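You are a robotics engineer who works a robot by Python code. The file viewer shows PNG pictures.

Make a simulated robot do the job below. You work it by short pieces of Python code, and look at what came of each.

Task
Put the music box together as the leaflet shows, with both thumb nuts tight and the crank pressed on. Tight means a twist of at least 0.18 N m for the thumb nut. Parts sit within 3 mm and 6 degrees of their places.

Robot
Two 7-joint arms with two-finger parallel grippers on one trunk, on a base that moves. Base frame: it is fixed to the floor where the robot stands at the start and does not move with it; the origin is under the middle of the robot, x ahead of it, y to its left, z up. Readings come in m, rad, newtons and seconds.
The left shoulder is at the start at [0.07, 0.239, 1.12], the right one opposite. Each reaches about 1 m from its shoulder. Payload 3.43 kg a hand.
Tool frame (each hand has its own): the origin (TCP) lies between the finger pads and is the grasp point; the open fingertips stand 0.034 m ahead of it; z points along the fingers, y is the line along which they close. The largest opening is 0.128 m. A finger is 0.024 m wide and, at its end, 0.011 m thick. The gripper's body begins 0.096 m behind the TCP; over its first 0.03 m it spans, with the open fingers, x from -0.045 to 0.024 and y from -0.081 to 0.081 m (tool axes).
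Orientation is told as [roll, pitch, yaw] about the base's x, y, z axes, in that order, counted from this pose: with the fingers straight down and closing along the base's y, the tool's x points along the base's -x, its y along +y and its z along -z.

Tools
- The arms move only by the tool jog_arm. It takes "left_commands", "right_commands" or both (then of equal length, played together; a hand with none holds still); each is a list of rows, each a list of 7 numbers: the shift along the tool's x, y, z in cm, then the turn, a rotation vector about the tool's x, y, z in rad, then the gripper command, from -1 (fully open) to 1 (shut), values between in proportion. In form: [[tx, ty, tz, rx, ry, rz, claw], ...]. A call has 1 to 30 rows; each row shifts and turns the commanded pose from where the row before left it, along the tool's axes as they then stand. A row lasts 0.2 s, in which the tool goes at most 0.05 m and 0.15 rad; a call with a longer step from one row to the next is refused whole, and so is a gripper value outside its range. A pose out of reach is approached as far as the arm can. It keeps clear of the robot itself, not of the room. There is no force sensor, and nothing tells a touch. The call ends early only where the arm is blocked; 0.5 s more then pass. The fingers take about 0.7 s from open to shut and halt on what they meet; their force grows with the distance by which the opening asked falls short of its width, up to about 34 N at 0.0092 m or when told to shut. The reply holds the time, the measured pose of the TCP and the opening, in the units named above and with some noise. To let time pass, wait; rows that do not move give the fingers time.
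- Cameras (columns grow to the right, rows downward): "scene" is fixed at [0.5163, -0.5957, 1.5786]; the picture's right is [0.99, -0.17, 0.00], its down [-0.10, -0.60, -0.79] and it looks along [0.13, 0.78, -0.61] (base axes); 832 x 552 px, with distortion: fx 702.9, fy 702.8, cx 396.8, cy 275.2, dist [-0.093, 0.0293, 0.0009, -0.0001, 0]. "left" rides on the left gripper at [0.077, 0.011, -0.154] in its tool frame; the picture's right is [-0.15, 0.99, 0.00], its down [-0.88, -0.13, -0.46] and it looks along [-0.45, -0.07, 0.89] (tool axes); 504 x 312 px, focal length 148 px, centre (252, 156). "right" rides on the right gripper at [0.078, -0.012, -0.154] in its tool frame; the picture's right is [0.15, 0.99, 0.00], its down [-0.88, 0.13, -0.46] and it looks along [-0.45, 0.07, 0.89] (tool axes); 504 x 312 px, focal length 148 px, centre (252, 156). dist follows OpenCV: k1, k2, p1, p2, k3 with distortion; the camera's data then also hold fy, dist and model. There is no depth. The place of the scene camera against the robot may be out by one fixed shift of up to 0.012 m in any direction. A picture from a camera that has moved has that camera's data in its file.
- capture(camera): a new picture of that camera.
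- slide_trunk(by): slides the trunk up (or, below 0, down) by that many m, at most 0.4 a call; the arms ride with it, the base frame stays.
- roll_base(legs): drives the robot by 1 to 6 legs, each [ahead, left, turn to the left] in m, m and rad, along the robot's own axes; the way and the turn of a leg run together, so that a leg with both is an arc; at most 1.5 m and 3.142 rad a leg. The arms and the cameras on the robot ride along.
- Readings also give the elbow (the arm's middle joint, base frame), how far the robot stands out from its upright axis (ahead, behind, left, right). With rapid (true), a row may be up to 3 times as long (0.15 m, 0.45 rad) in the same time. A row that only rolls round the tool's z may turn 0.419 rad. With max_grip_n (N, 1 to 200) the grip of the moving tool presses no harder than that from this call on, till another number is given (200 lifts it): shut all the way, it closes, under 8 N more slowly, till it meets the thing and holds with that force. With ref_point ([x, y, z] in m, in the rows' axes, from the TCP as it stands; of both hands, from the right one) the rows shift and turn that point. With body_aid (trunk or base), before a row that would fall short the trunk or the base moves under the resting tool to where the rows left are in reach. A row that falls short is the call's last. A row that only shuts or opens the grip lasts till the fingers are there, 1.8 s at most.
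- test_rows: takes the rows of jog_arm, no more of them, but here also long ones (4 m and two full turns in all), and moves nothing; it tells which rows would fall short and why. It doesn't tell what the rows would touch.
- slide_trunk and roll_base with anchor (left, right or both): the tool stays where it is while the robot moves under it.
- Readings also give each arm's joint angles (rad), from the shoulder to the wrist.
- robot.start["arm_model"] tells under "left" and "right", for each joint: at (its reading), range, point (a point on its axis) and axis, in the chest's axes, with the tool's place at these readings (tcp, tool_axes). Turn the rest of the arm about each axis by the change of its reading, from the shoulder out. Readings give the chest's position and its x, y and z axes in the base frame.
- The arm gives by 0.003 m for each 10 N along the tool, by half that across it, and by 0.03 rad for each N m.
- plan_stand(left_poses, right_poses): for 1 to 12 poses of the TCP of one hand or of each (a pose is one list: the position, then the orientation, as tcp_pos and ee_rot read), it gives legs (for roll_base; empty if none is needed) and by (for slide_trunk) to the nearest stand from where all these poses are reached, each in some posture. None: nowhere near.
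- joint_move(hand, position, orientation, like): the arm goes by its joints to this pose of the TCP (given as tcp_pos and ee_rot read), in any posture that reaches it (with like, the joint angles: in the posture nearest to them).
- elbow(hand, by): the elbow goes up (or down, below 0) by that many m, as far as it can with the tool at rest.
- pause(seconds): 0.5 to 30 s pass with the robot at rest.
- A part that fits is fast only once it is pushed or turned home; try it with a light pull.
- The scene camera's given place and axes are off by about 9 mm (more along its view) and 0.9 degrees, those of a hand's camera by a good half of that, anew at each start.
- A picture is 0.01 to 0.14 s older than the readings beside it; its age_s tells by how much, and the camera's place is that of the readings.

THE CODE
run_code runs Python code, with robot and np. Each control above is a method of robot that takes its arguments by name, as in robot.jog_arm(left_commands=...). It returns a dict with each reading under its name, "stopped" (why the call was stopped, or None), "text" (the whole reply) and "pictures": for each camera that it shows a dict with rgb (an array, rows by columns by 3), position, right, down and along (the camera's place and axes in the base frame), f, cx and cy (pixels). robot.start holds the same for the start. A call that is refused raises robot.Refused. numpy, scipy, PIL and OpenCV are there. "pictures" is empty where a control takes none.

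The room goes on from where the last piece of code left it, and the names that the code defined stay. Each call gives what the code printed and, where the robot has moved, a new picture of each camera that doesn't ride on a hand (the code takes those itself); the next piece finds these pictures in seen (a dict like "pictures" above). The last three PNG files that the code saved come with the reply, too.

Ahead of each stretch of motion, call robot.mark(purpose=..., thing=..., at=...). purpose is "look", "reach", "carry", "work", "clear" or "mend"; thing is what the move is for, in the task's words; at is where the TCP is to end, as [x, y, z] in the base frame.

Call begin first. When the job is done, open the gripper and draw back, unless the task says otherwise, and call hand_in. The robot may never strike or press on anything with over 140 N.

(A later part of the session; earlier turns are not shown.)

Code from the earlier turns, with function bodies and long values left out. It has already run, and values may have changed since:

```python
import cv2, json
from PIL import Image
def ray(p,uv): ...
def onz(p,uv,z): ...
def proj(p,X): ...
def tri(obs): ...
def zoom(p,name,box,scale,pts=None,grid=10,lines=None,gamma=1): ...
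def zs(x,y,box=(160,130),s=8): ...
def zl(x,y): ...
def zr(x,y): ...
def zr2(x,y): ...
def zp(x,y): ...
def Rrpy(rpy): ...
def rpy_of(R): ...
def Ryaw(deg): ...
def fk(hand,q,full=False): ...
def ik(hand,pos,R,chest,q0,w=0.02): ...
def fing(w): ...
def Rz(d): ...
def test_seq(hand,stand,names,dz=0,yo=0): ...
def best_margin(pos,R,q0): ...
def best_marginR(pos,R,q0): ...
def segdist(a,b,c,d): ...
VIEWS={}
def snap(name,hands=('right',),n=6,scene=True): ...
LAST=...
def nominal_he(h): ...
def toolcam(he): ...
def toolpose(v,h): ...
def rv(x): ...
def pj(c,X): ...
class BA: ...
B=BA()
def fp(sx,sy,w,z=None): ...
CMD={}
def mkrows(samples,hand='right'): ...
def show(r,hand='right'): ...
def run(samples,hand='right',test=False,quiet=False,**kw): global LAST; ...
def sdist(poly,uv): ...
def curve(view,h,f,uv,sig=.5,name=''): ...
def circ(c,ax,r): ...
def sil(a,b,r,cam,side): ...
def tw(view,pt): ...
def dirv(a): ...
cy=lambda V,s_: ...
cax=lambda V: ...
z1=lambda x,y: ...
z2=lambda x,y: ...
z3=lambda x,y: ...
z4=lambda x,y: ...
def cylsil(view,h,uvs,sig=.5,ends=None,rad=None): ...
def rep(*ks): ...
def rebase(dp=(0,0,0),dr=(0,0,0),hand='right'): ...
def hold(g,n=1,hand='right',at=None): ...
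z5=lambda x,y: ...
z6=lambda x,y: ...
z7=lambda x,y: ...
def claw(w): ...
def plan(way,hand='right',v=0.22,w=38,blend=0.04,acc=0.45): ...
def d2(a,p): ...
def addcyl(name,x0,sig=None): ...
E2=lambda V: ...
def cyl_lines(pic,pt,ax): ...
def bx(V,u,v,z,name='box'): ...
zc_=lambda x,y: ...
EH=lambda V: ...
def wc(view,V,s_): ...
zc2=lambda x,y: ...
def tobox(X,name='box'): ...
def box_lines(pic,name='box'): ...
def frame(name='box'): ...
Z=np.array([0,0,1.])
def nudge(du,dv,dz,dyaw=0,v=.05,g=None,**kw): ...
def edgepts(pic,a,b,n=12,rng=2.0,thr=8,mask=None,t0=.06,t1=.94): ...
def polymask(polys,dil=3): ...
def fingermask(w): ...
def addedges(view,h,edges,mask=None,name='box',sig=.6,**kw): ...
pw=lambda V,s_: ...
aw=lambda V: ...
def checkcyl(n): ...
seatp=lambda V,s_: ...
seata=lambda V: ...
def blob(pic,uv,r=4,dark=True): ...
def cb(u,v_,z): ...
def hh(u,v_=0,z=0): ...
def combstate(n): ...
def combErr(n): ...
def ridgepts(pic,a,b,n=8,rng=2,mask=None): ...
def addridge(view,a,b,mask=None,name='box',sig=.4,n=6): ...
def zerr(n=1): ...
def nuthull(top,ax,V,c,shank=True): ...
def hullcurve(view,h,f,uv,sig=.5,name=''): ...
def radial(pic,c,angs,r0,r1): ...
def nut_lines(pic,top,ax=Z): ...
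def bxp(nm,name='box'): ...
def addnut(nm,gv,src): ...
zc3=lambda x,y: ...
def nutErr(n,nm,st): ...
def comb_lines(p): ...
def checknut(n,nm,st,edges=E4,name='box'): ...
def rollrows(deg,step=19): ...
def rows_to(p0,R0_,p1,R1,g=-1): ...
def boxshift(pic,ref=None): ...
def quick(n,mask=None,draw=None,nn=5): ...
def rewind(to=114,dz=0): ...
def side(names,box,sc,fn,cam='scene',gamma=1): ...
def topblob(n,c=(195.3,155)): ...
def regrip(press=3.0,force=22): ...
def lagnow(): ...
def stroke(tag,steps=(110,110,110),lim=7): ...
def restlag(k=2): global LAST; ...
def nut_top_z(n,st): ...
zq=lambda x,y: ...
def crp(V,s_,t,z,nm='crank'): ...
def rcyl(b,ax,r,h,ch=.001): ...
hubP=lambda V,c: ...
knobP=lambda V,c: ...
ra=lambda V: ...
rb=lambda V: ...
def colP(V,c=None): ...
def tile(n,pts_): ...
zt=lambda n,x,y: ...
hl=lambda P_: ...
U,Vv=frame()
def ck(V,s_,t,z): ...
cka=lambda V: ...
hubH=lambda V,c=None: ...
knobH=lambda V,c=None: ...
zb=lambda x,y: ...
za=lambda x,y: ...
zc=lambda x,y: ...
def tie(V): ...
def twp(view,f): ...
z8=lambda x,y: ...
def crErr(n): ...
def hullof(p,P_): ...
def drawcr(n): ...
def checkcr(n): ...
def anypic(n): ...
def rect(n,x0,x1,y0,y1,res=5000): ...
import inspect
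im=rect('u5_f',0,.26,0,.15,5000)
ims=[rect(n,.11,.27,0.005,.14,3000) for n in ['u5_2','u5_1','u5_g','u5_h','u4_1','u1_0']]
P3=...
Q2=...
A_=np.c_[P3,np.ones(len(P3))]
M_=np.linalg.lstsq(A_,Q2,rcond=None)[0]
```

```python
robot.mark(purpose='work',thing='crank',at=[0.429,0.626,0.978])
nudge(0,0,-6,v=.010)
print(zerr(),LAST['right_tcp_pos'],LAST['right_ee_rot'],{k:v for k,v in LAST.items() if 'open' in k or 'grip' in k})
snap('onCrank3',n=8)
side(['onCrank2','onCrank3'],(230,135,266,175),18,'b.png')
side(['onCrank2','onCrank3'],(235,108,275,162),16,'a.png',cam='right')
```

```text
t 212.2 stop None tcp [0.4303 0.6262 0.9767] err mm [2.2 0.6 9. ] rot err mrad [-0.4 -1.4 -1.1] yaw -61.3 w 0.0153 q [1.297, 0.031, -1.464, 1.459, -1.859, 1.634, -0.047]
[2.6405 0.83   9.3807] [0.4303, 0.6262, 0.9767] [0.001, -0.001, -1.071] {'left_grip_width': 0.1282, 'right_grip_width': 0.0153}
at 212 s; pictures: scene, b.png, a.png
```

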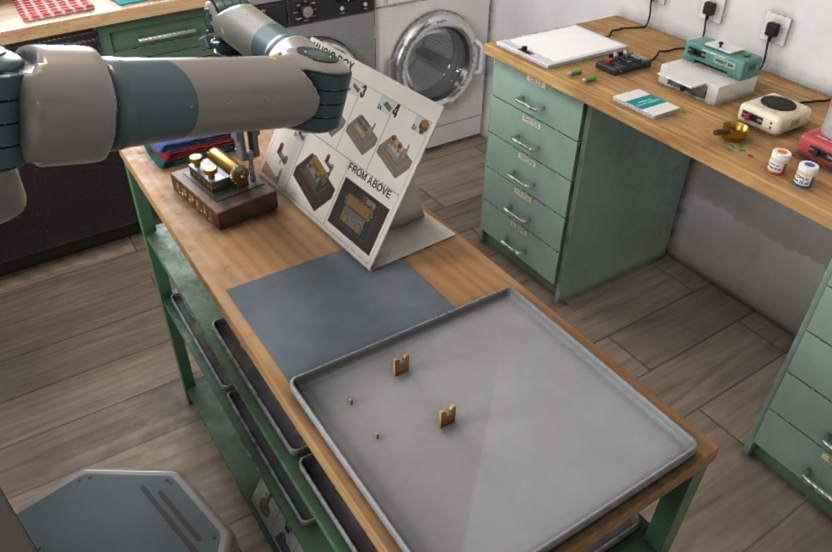

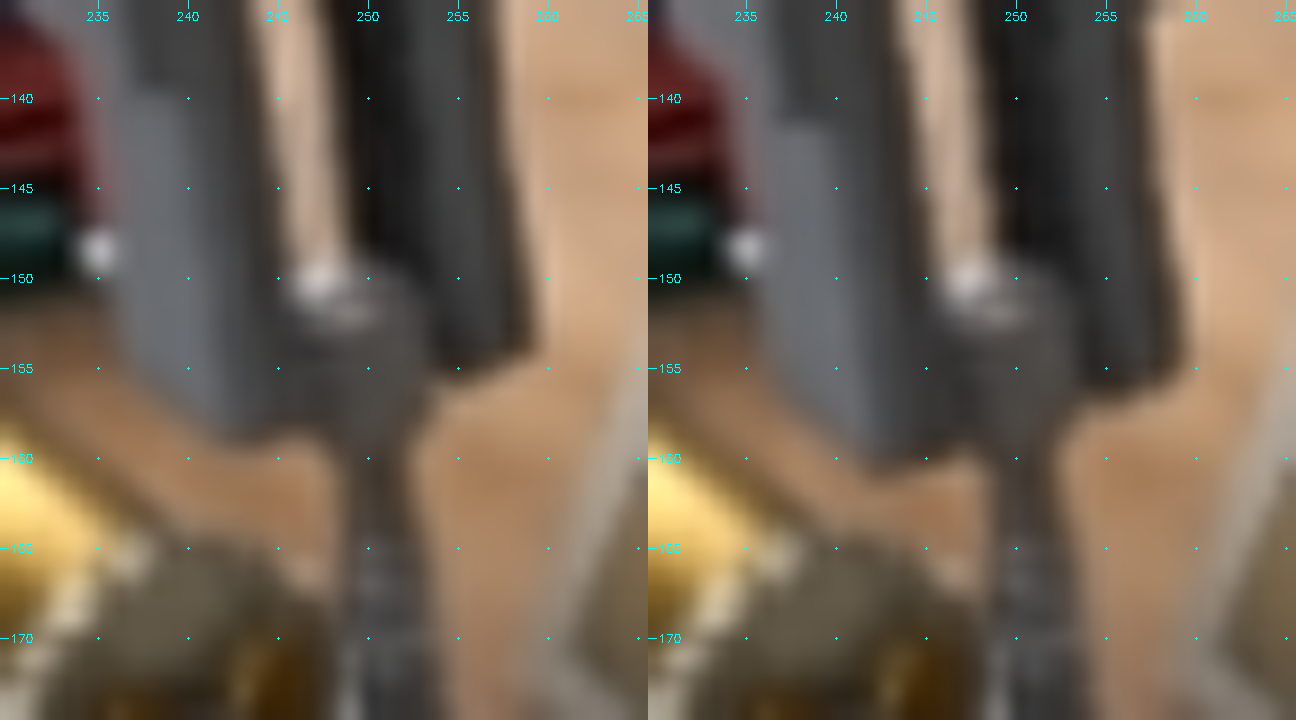

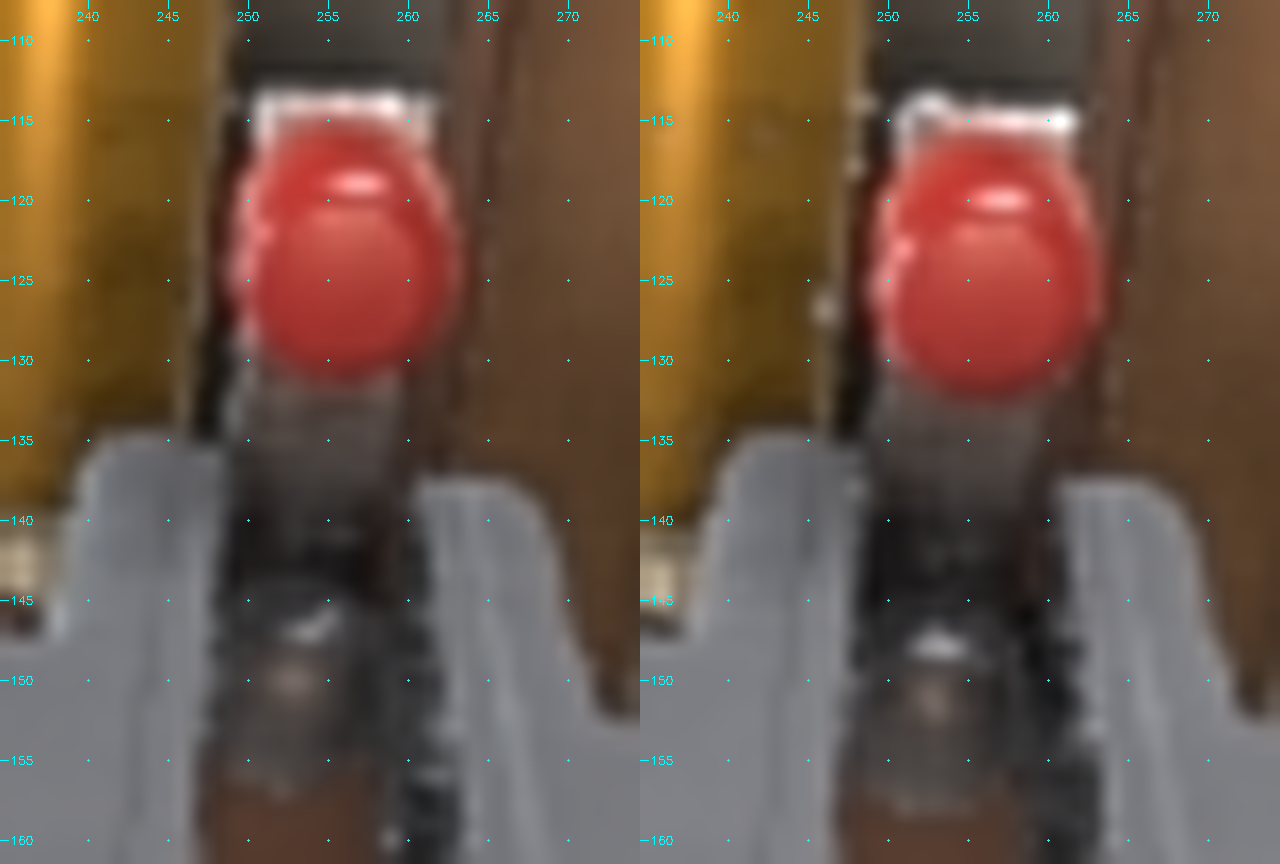

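```python
for n in ['hovCrank','hovCrank2','onCrank','onCrank2','onCrank3']:
    v=VIEWS[n];print(n,[ (k,np.round(x,4)) for k,x in v.items() if k not in('scene','right','left') and not isinstance(x,(dict,str))][:6], {k:x for k,x in v.items() if isinstance(x,dict) and 'rgb' not in x and 0})
    print(list(v.keys()))
    try: print(B.tool(n)[0])
    except Exception as e: print('x',e)
```

```text
hovCrank [] {}
['read', 'right', 'scene']
[0.4314 0.6256 0.9969]
hovCrank2 [] {}
['read', 'right', 'scene']
[0.4304 0.626  0.9928]
onCrank [] {}
['read', 'right', 'scene']
[0.4303 0.6257 0.9819]
onCrank2 [] {}
['read', 'right', 'scene']
[0.4304 0.626  0.9817]
onCrank3 [] {}
['read', 'right', 'scene']
[0.4308 0.6264 0.9771]
at 212 s; pictures: none, as the robot has not moved
```

```python
robot.mark(purpose='work',thing='crank',at=[0.430,0.626,0.980])
nudge(0,0,(0.9802-CMD['right']['p'][2])*1000,v=.02)
print(zerr(),CMD['right']['p'],LAST['right_tcp_pos'],LAST['right_ee_rot'])
snap('pullCrank',n=8)
side(['onCrank3','pullCrank'],(230,135,266,175),18,'b.png')
side(['onCrank3','pullCrank'],(235,108,275,162),16,'a.png',cam='right')
```

```text
t 213.4 stop None tcp [0.429  0.6253 0.9808] err mm [ 0.9 -0.3  0.6] rot err mrad [-1.4  0.4 -7.1] yaw -61.3 w 0.0149 q [1.3, 0.035, -1.461, 1.473, -1.855, 1.639, -0.033]
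[ 1.2659 -0.4839  0.2696] [0.4281 0.6256 0.9802] [0.429, 0.6253, 0.9808] [-0.001, -0.001, -1.077]
at 213 s; pictures: scene, b.png, a.png
```

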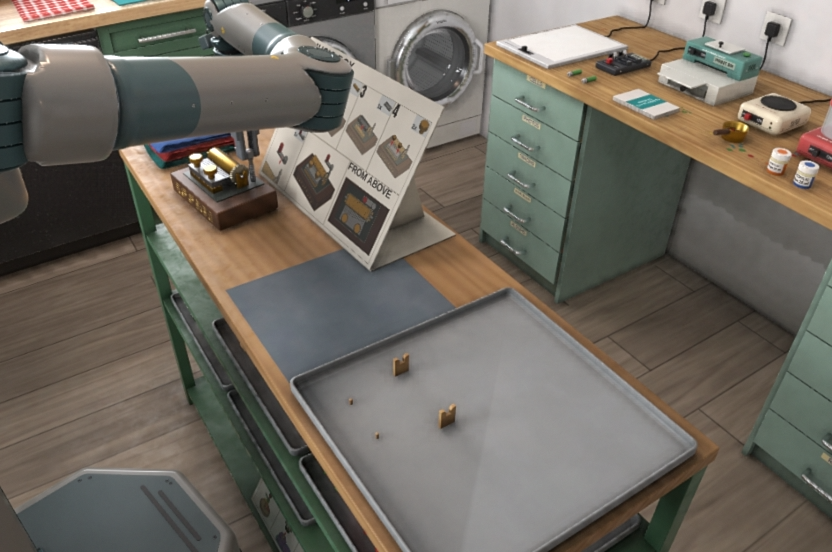

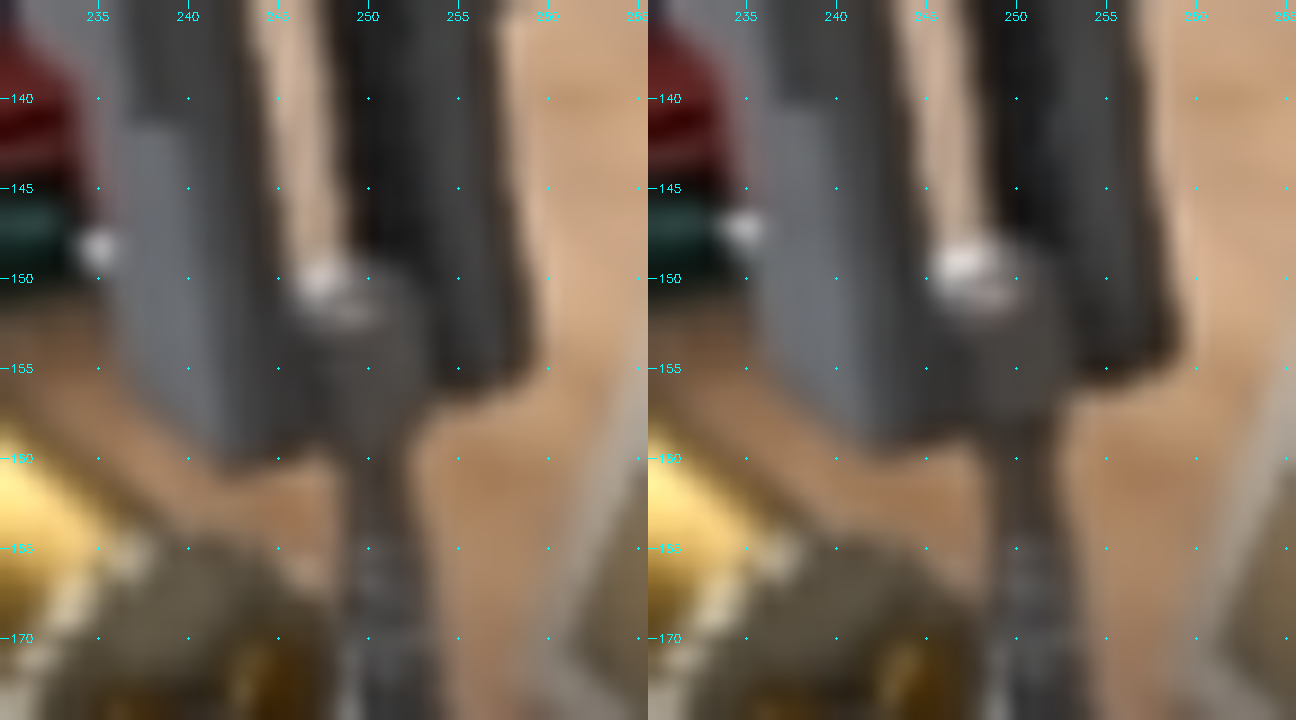

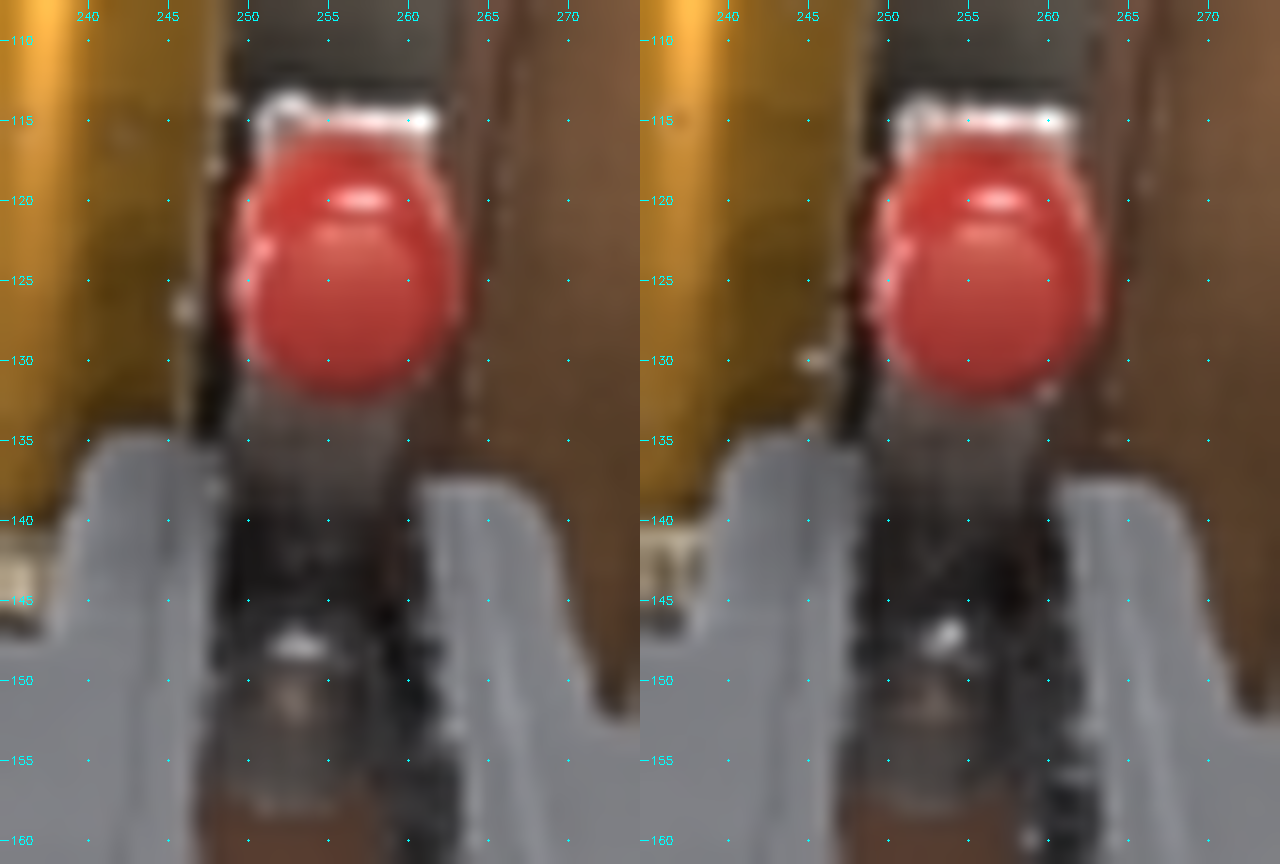

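```python
ims=[rect(n,0,.13,0.005,.14,4000) for n in ['t5_2','nip1','hovCyl']]
Image.fromarray(np.concatenate(ims,1)).save('a.png')
# spindle in all right-camera views
S3=B.v['box'][:3]+B.v['shaftp'][0]*U+B.v['shaftp'][1]*Vv+0.054*Z
out=[]
for n in VIEWS:
    if 'right' not in VIEWS[n]: continue
    p=VIEWS[n]['right']
    d=S3-p['position'];zc=d@np.array(p['along'])
    if zc<.05: continue
    x=252+147.9*(d@np.array(p['right']))/zc;y=156+147.9*(d@np.array(p['down']))/zc
    if 15<x<490 and 15<y<300: out.append((zc,n,x,y))
out.sort();print([(round(a,3),b,int(c),int(d)) for a,b,c,d in out[:24]])
tiles=[]
for zc,n,x,y in out[:24]:
    im=VIEWS[n]['right']['rgb'][int(y)-14:int(y)+14,int(x)-14:int(x)+14]
    tiles.append(cv2.resize(np.ascontiguousarray(im).astype(np.uint8),(252,252),interpolation=cv2.INTER_CUBIC))
Image.fromarray(np.concatenate([np.concatenate(tiles[i*6:i*6+6],1) for i in range(4)],0)).save('b.png')
```

```text
[(np.float64(0.13), 't4_2', 231, 38), (np.float64(0.131), 't3_2', 228, 38), (np.float64(0.132), 't2_2', 229, 39), (np.float64(0.134), 't1_1', 229, 42), (np.float64(0.134), 'pull1', 229, 42), (np.float64(0.142), 'open2', 178, 68), (np.float64(0.143), 'open3', 176, 71), (np.float64(0.144), 'open1', 178, 71), (np.float64(0.145), 'open4', 173, 76), (np.float64(0.145), 'u5_g', 256, 81), (np.float64(0.146), 'onNut1', 178, 71), (np.float64(0.146), 'onNut1c', 178, 71), (np.float64(0.146), 'onNut1b', 178, 71), (np.float64(0.146), 'u5_h', 237, 82), (np.float64(0.149), 't5_f', 339, 92), (np.float64(0.151), 'hovNut1b', 182, 71), (np.float64(0.155), 'u4_1', 203, 101), (np.float64(0.156), 'hovNut1', 186, 71), (np.float64(0.157), 'u5_f', 303, 104), (np.float64(0.158), 'u3_0', 203, 102), (np.float64(0.158), 'u2_0', 204, 101), (np.float64(0.158), 'u1_0', 205, 101),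 (np.float64(0.158), 'nip1', 346, 111), (np.float64(0.17), 't5_2', 347, 134)]
at 213 s; pictures: a.png, b.png
```

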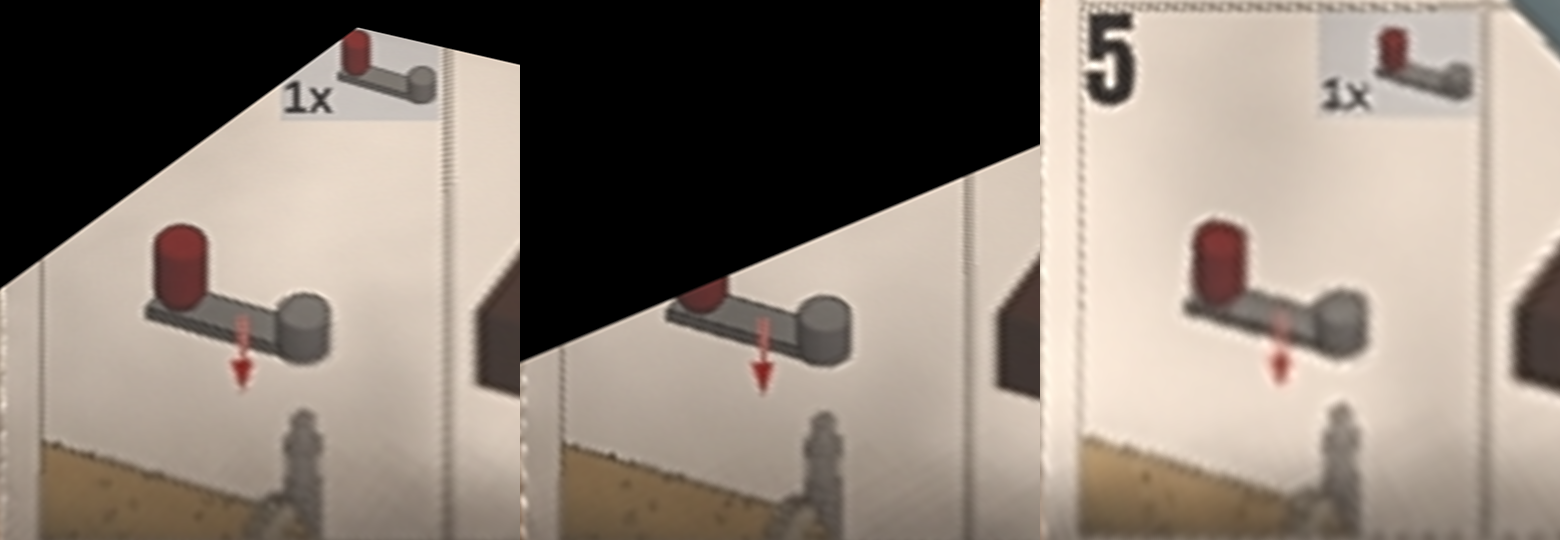

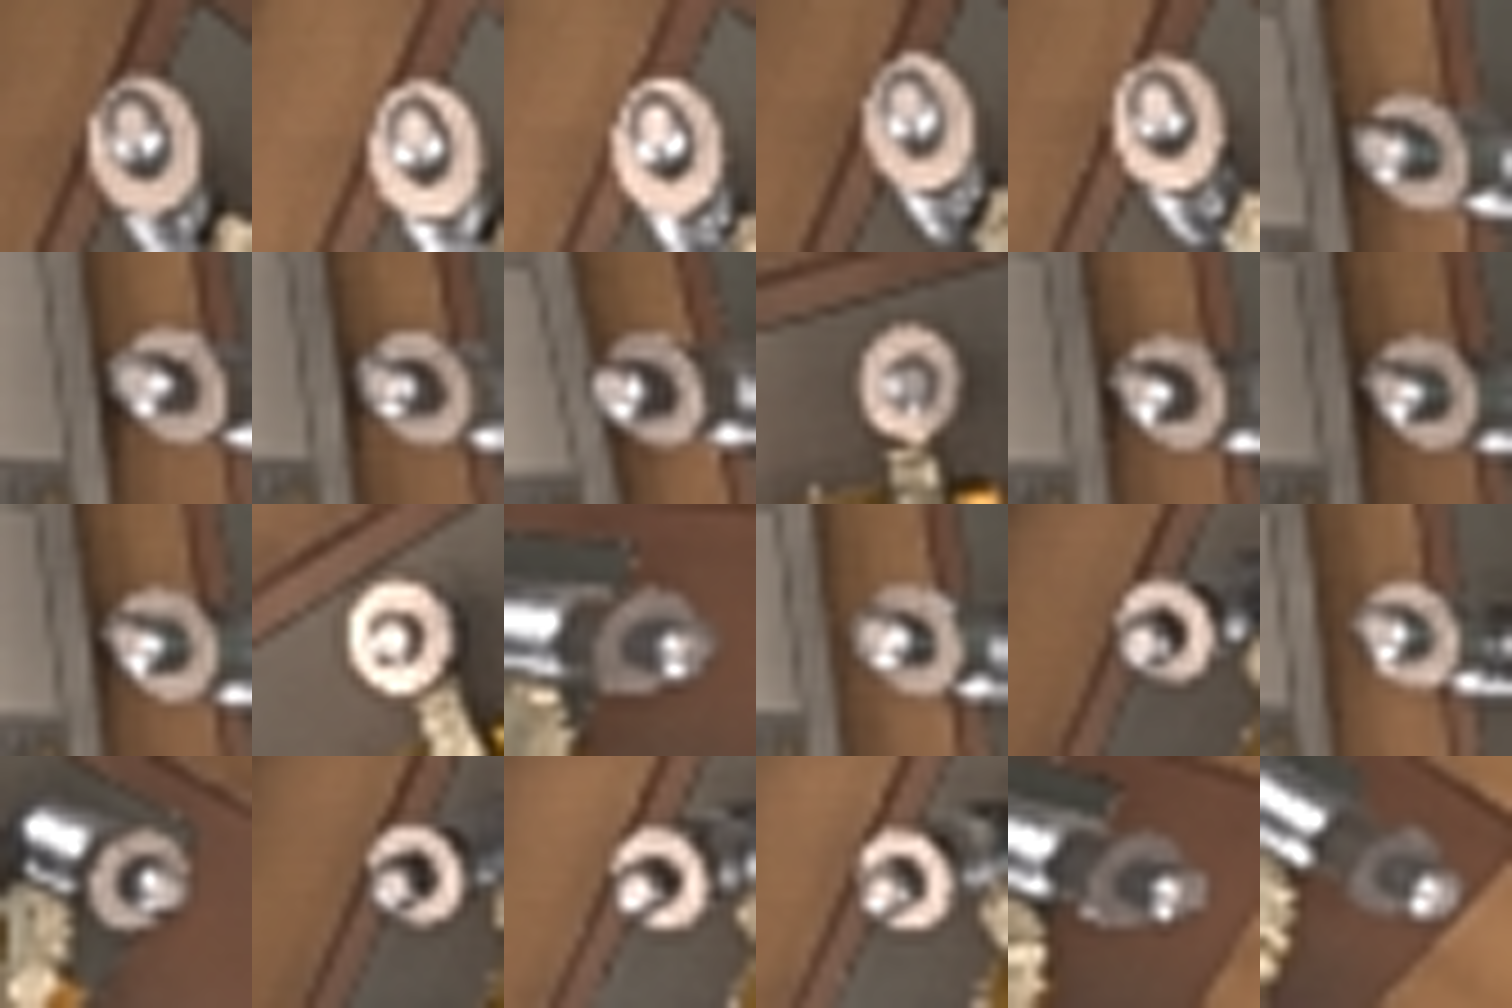

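```python
print(B.v['fg'],U,Vv)
zoom(VIEWS['pullCrank']['right'],'a.png',(180,60,330,220),7,grid=10)
```

```text
[0.0117 0.0344 0.0007] [-0.5134  0.8581  0.    ] [0.8581 0.5134 0.    ]
at 213 s; pictures: a.png
```

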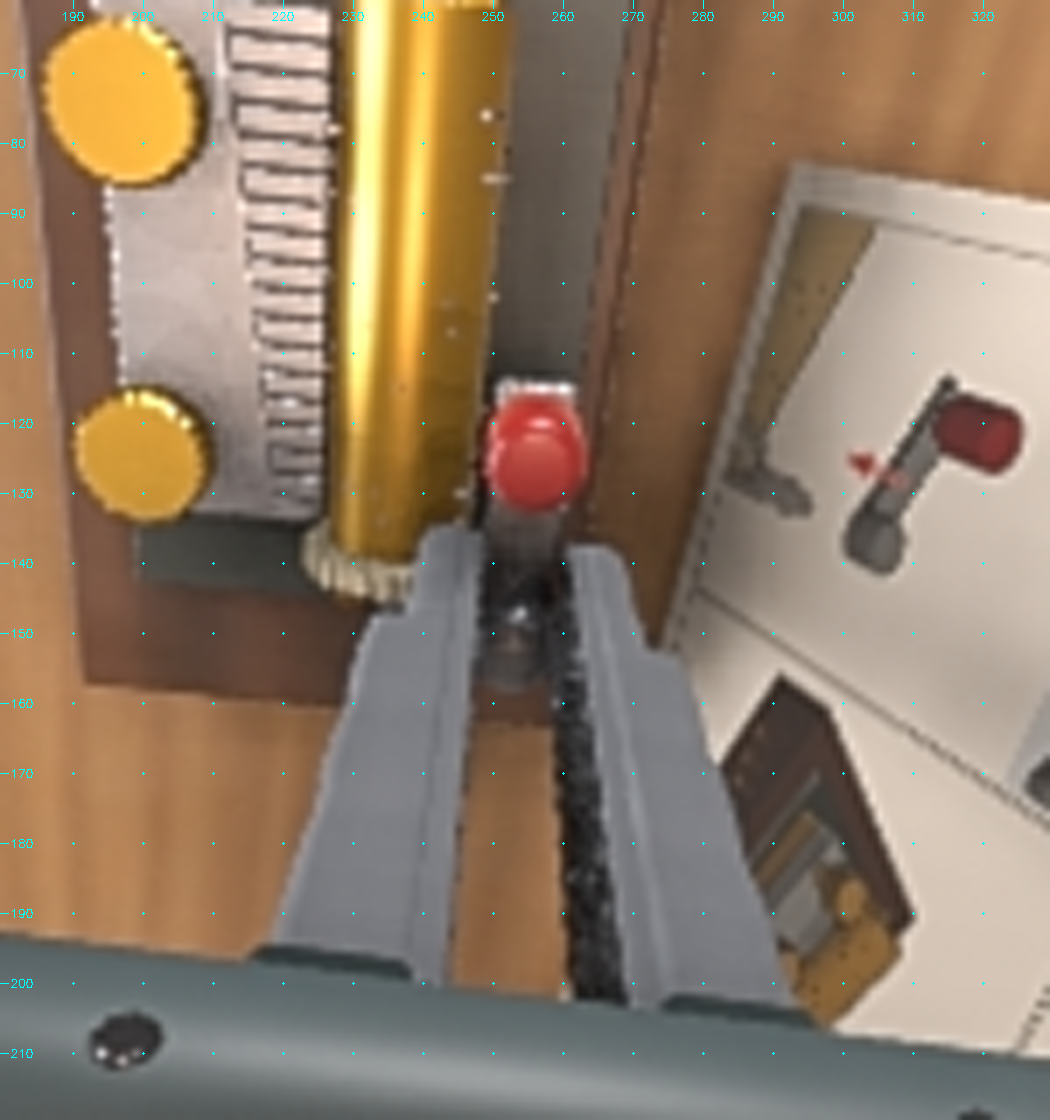

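```python
p0=CMD['right']['p'].copy();yw=CMD['right']['yaw'];tx=CMD['right']['R'][:,0]
pd=np.r_[p0[:2],0.9762]
ph=np.r_[(p0-0.0062*tx)[:2],0.9995]
robot.mark(purpose='reach',thing='crank',at=list(ph.round(4)))
g=claw(.024)
S=plan([(pd,yw,1.0)],v=.02)+hold(1.0,1,at=np.r_[pd,yw,0])+hold(g,3,at=np.r_[pd,yw,0])
keep=dict(CMD['right']);CMD['right']=dict(keep,p=pd)
S2=plan([(pd+[0,0,.010],yw,g),(ph,yw,g)],v=.06,blend=.008);CMD['right']=keep
S=S+S2+hold(g,1,at=np.r_[ph,yw,0])+hold(1.0,1,at=np.r_[ph,yw,0])
run(S)
print(zerr())
snap('overHub',n=8)
side(['onCrank3','overHub'],(225,130,266,175),16,'b.png')
side(['onCrank3','overHub'],(225,100,285,170),11,'a.png',cam='right')
```

```text
t 216.3 stop None tcp [0.4329 0.6203 0.9997] err mm [1.8 0.2 0.2] rot err mrad [-2.2 -0.1 -6.1] yaw -61.3 w 0.0 q [1.323, 0.051, -1.445, 1.501, -1.829, 1.663, -0.024]
[ 2.2567  0.2098 -0.2416]
at 216 s; pictures: scene, b.png, a.png
```

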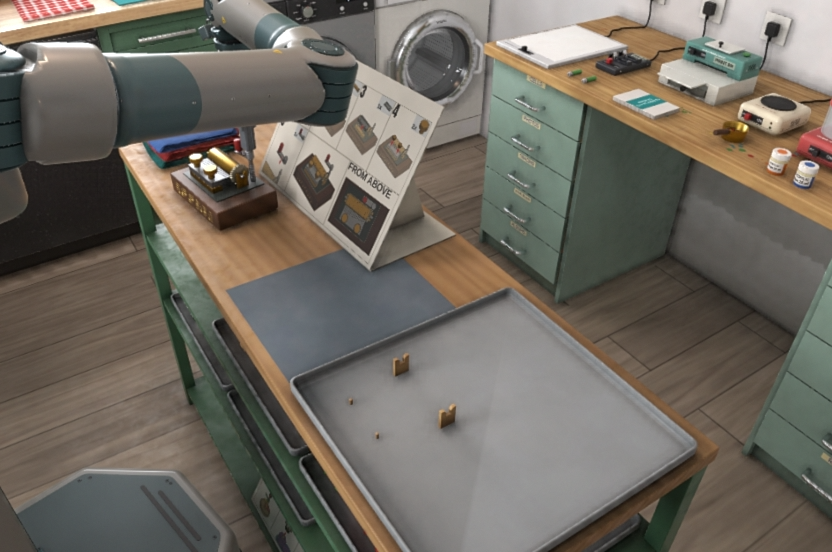

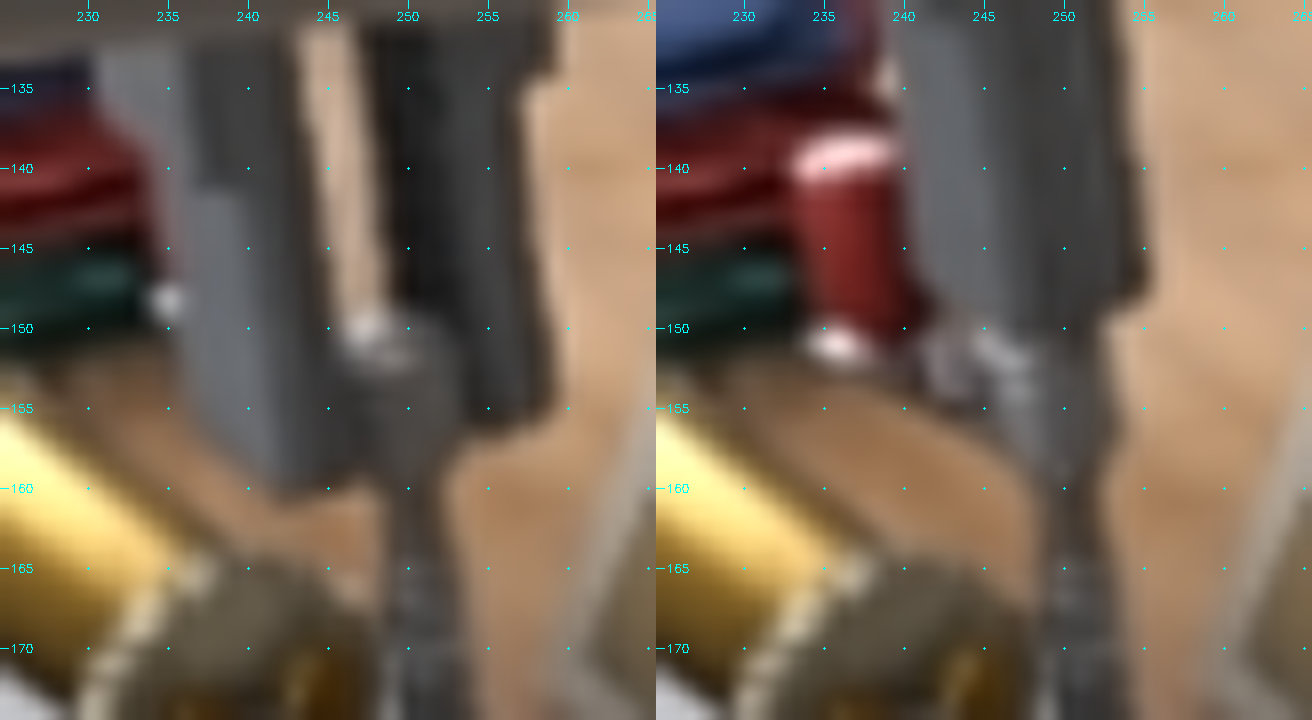

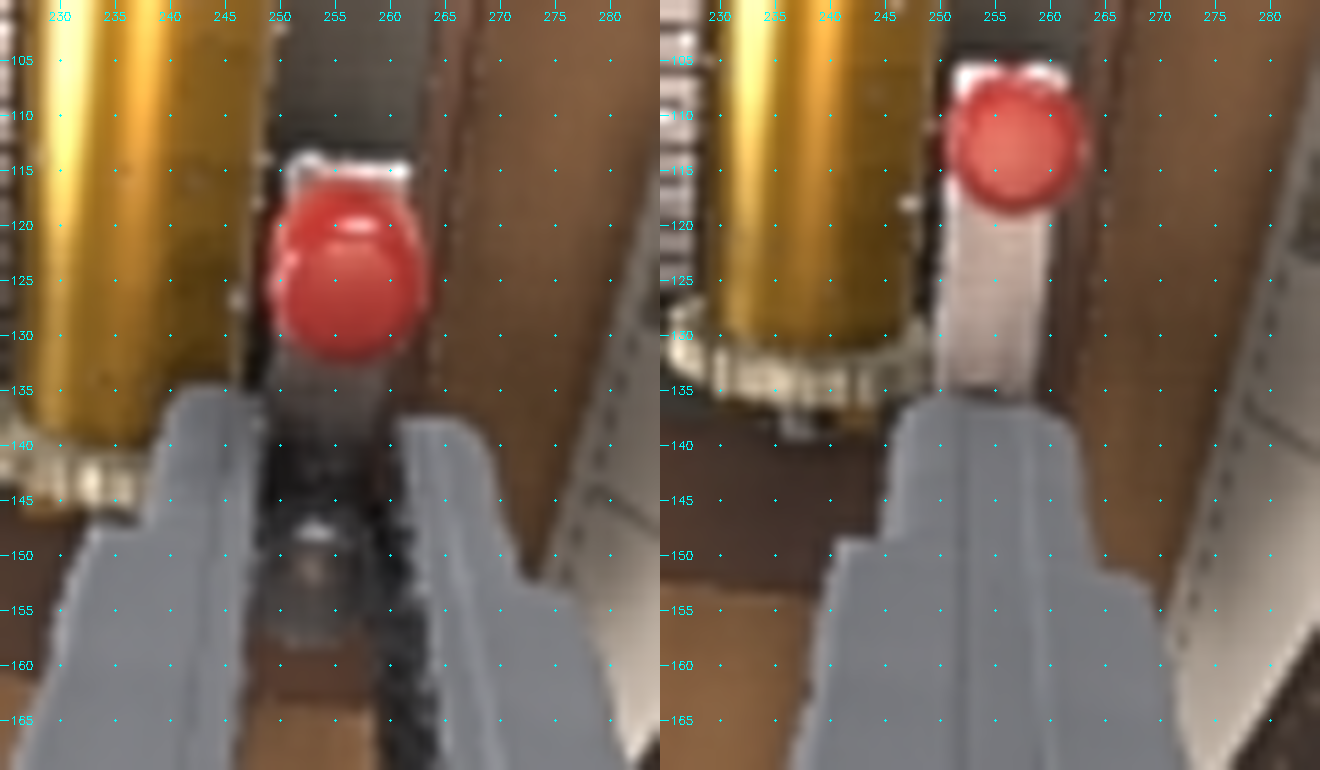

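```python
robot.mark(purpose='work',thing='crank',at=[0.433,0.620,0.990])
nudge(0,0,(0.9765-CMD['right']['p'][2])*1000,v=.016)
print(zerr())
snap('press1',n=8)
side(['onCrank3','overHub','press1'],(228,132,262,172),14,'b.png')
side(['overHub','press1'],(225,100,285,170),11,'a.png',cam='right')
```

```text
t 218.3 stop None tcp [0.4331 0.6197 0.9958] err mm [ 2.  -0.4 19.3] rot err mrad [ 0.6 -5.3 -3.1] yaw -61.3 w 0.0 q [1.318, 0.045, -1.452, 1.482, -1.838, 1.655, -0.04]
[ 2.558  -0.2991 19.0428]
at 218 s; pictures: scene, b.png, a.png
```

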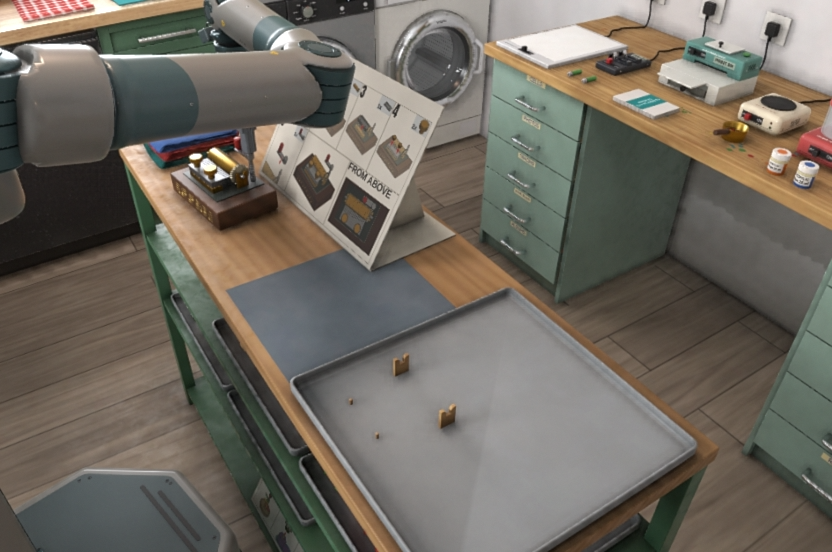

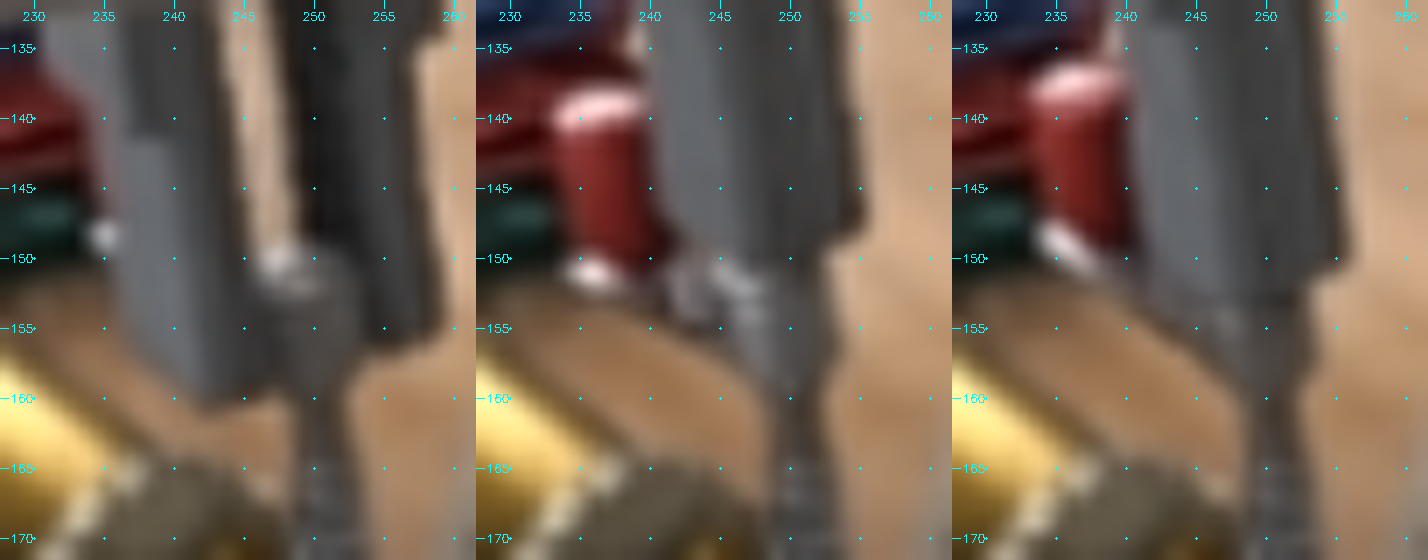

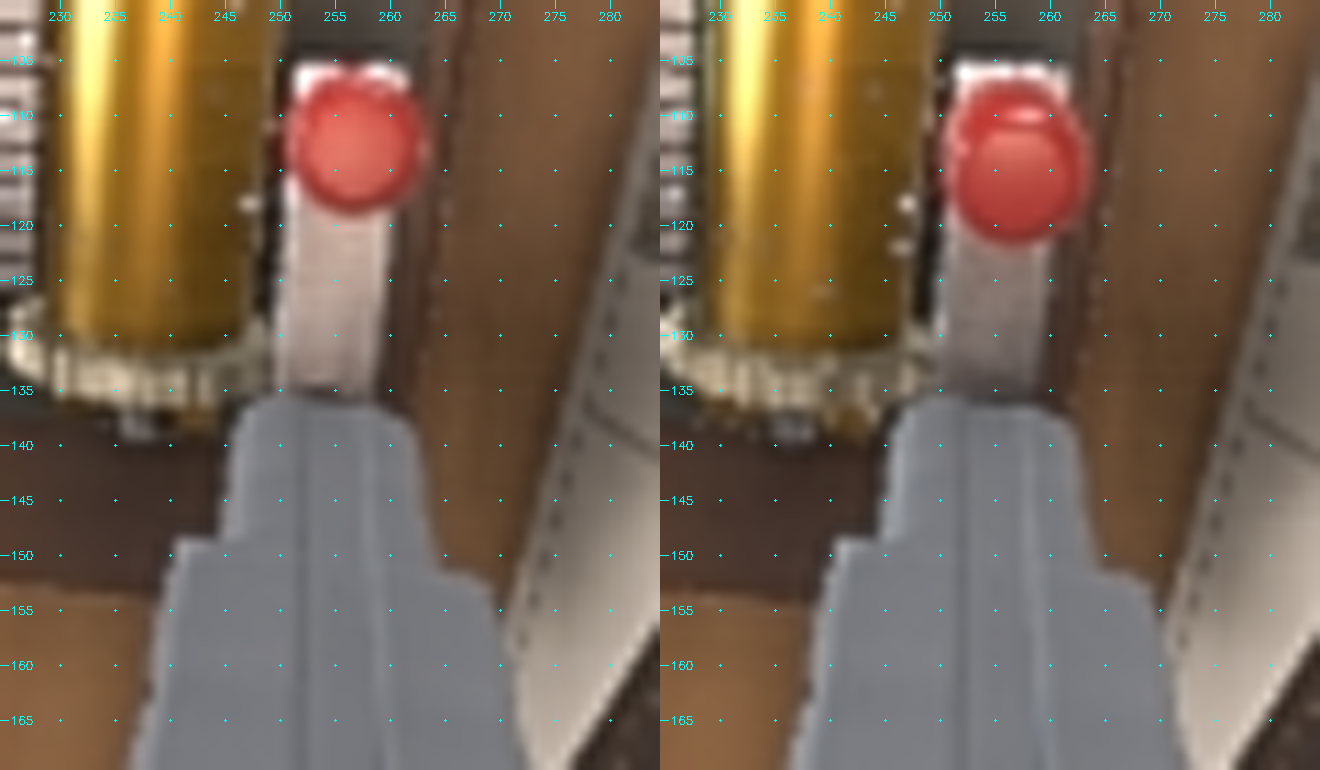

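```python
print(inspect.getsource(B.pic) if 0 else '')
p=B.pic('press1','scene')
def W3(u,v,z): return B.v['box'][:3]+(u*U+v*Vv+z*Z)/1000
def circ(u,v,z,r): 
    a=np.linspace(0,2*np.pi,33);return np.array([W3(u+r*np.cos(t),v+r*np.sin(t),z) for t in a])
L1=[proj(p,circ(-13.5,26.3,z,7.6)) for z in (75,79)]+[proj(p,circ(s*30,-47.6,44.8,12.4)) for s in(1,-1)]+[proj(p,circ(-53.5,26.3,49.2,5.7))]
zoom(p,'a.png',(185,128,265,180),16,lines=L1,grid=0)
zoom(p,'b.png',(185,128,265,180),16,grid=5)
p=B.pic('hovCrank','scene')
side(['u5_f','preCrank','hovCrank'],(238,140,262,176),20,'c.png')
```

```text
at 218 s; pictures: a.png, b.png, c.png
```

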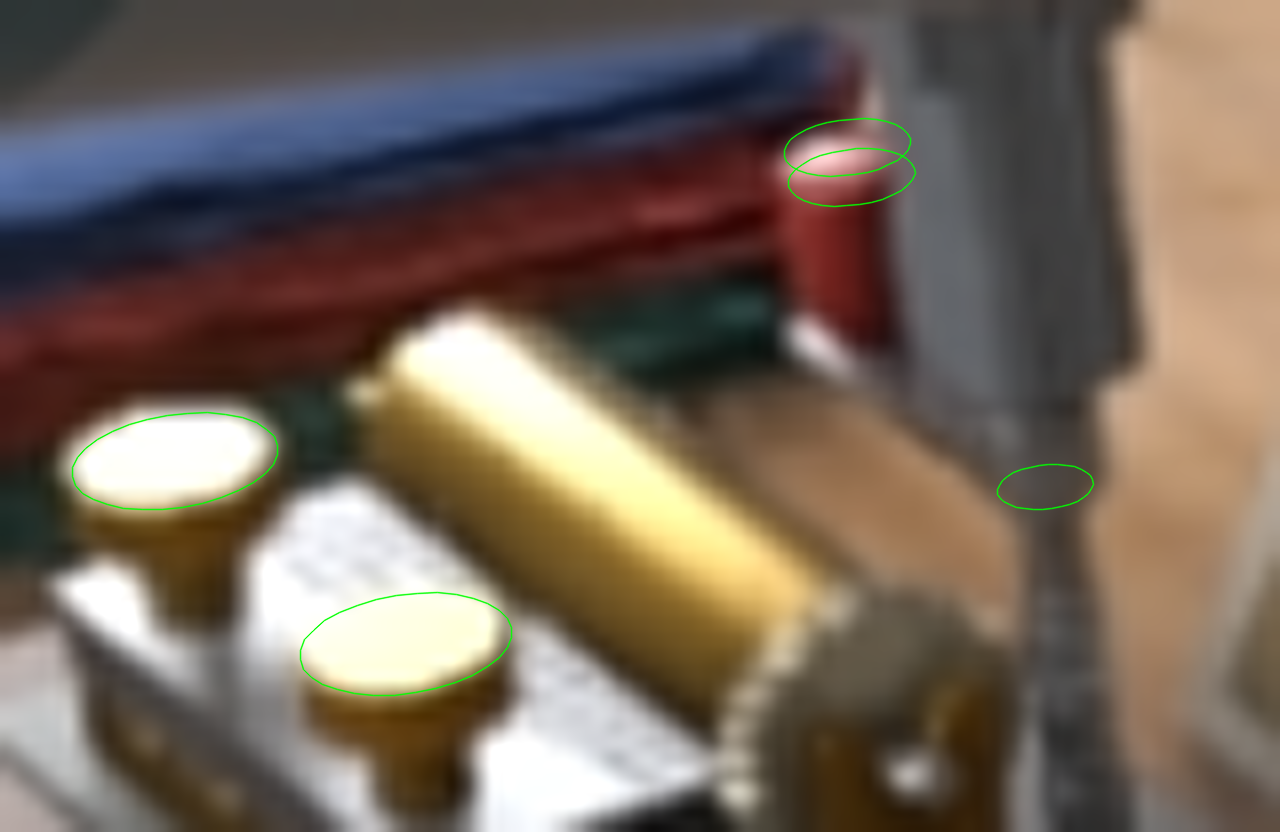

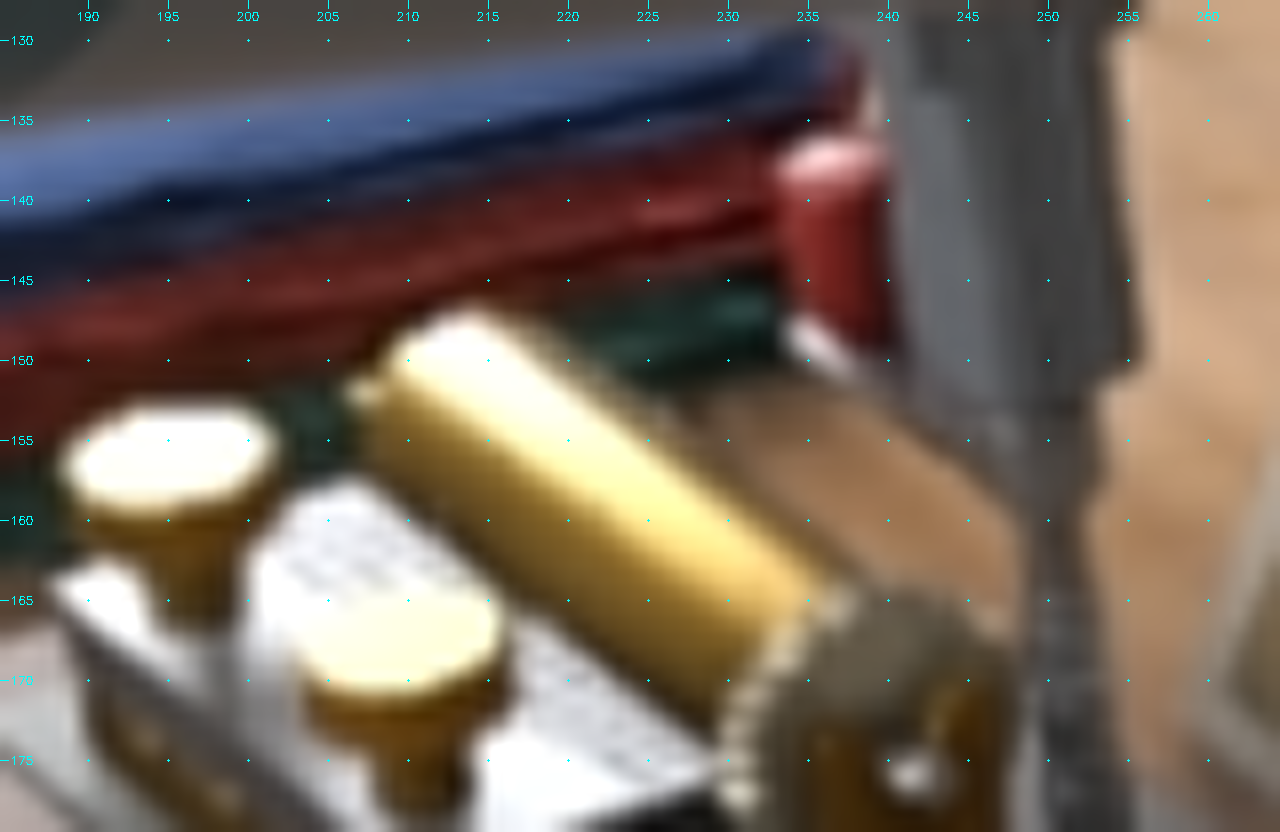

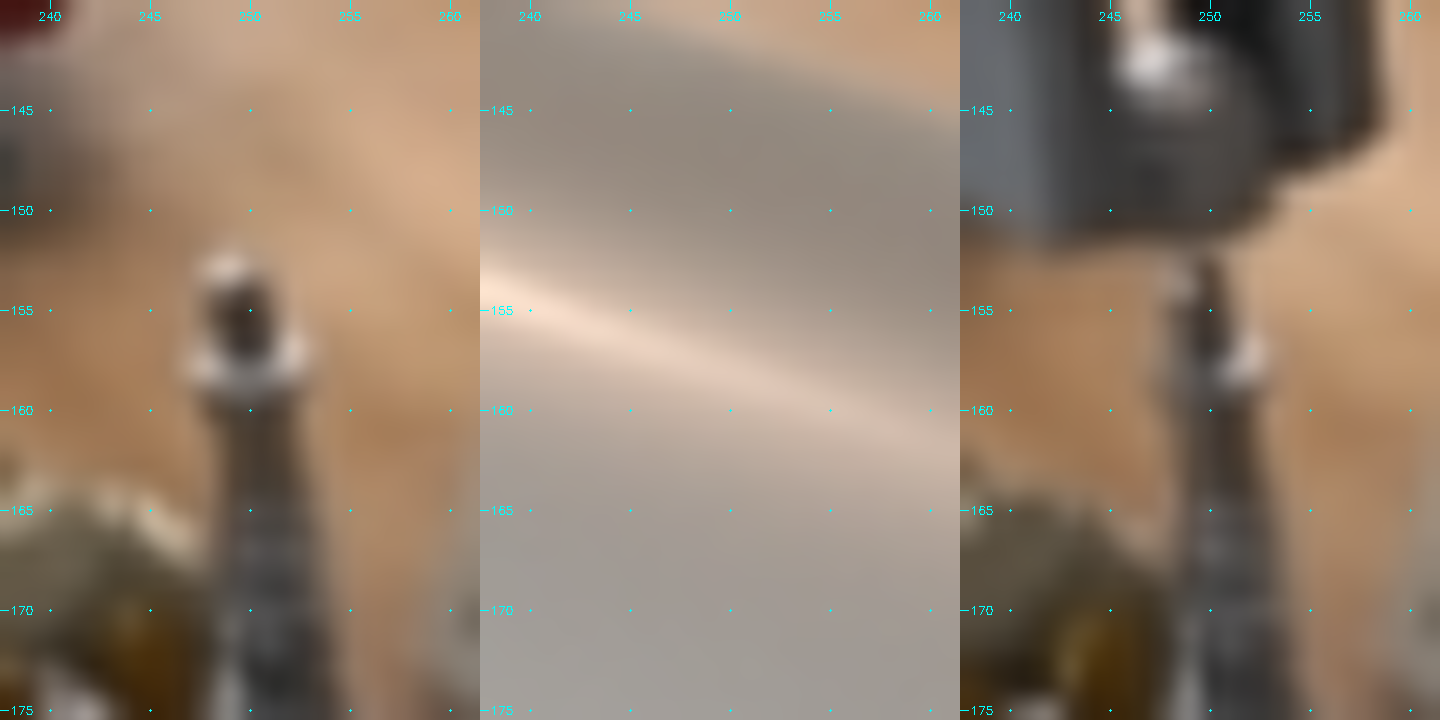

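```python
side(['u5_f','hovCrank2','onCrank','pullCrank','press1'],(243,146,258,168),20,'a.png')
np.set_printoptions(linewidth=200)
for n in ['u5_f','hovCrank','hovCrank2','onCrank','onCrank2','onCrank3','pullCrank','overHub','press1']:
    im=VIEWS[n]['scene']['rgb'].astype(float)
    # darkness width to the right of the axis (red minus blue chroma)
    rows=range(150,166);w=[]
    for y in rows:
        r=im[y,250:257,0];bg=im[y,258:261,0].mean() if y>157 or n in('u5_f','hovCrank','hovCrank2','overHub','press1') else np.nan
        w.append(np.clip((205-r)/(205-70),0,1).sum())
    print(f'{n:10s}',np.round(w,2))
```

```text
u5_f       [0.84 0.7  0.61 0.73 1.55 2.12 2.39 2.33 2.36 3.25 3.76 3.84 3.96 4.13 4.28 4.26]
hovCrank   [3.73 2.78 1.41 1.47 1.72 2.15 2.5  2.5  2.51 3.5  3.86 3.92 4.02 4.16 4.3  4.21]
hovCrank2  [6.21 4.39 3.6  2.89 2.01 2.16 2.5  2.51 2.59 3.57 3.91 3.96 4.04 4.19 4.34 4.22]
onCrank    [6.8  6.72 6.65 6.87 6.92 6.74 5.14 4.47 4.17 3.99 3.89 3.94 4.01 4.19 4.37 4.32]
onCrank2   [6.79 6.71 6.55 6.78 6.83 6.73 5.45 4.6  4.32 4.01 3.87 3.94 4.04 4.17 4.36 4.34]
onCrank3   [6.79 6.73 6.56 6.79 6.86 6.87 6.87 5.79 4.54 4.   3.84 3.92 4.02 4.16 4.36 4.27]
pullCrank  [6.73 6.68 6.89 6.96 6.99 6.97 6.16 4.4  4.07 4.01 3.84 3.93 4.04 4.19 4.39 4.33]
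overHub    [3.35 3.34 3.36 3.36 3.59 3.92 4.21 4.27 4.04 3.85 3.84 3.93 3.96 4.12 4.3  4.19]
press1     [6.36 5.41 4.19 3.87 3.93 4.14 4.31 4.47 4.3  3.99 3.82 3.95 4.01 4.11 4.3  4.24]
at 218 s; pictures: a.png
```

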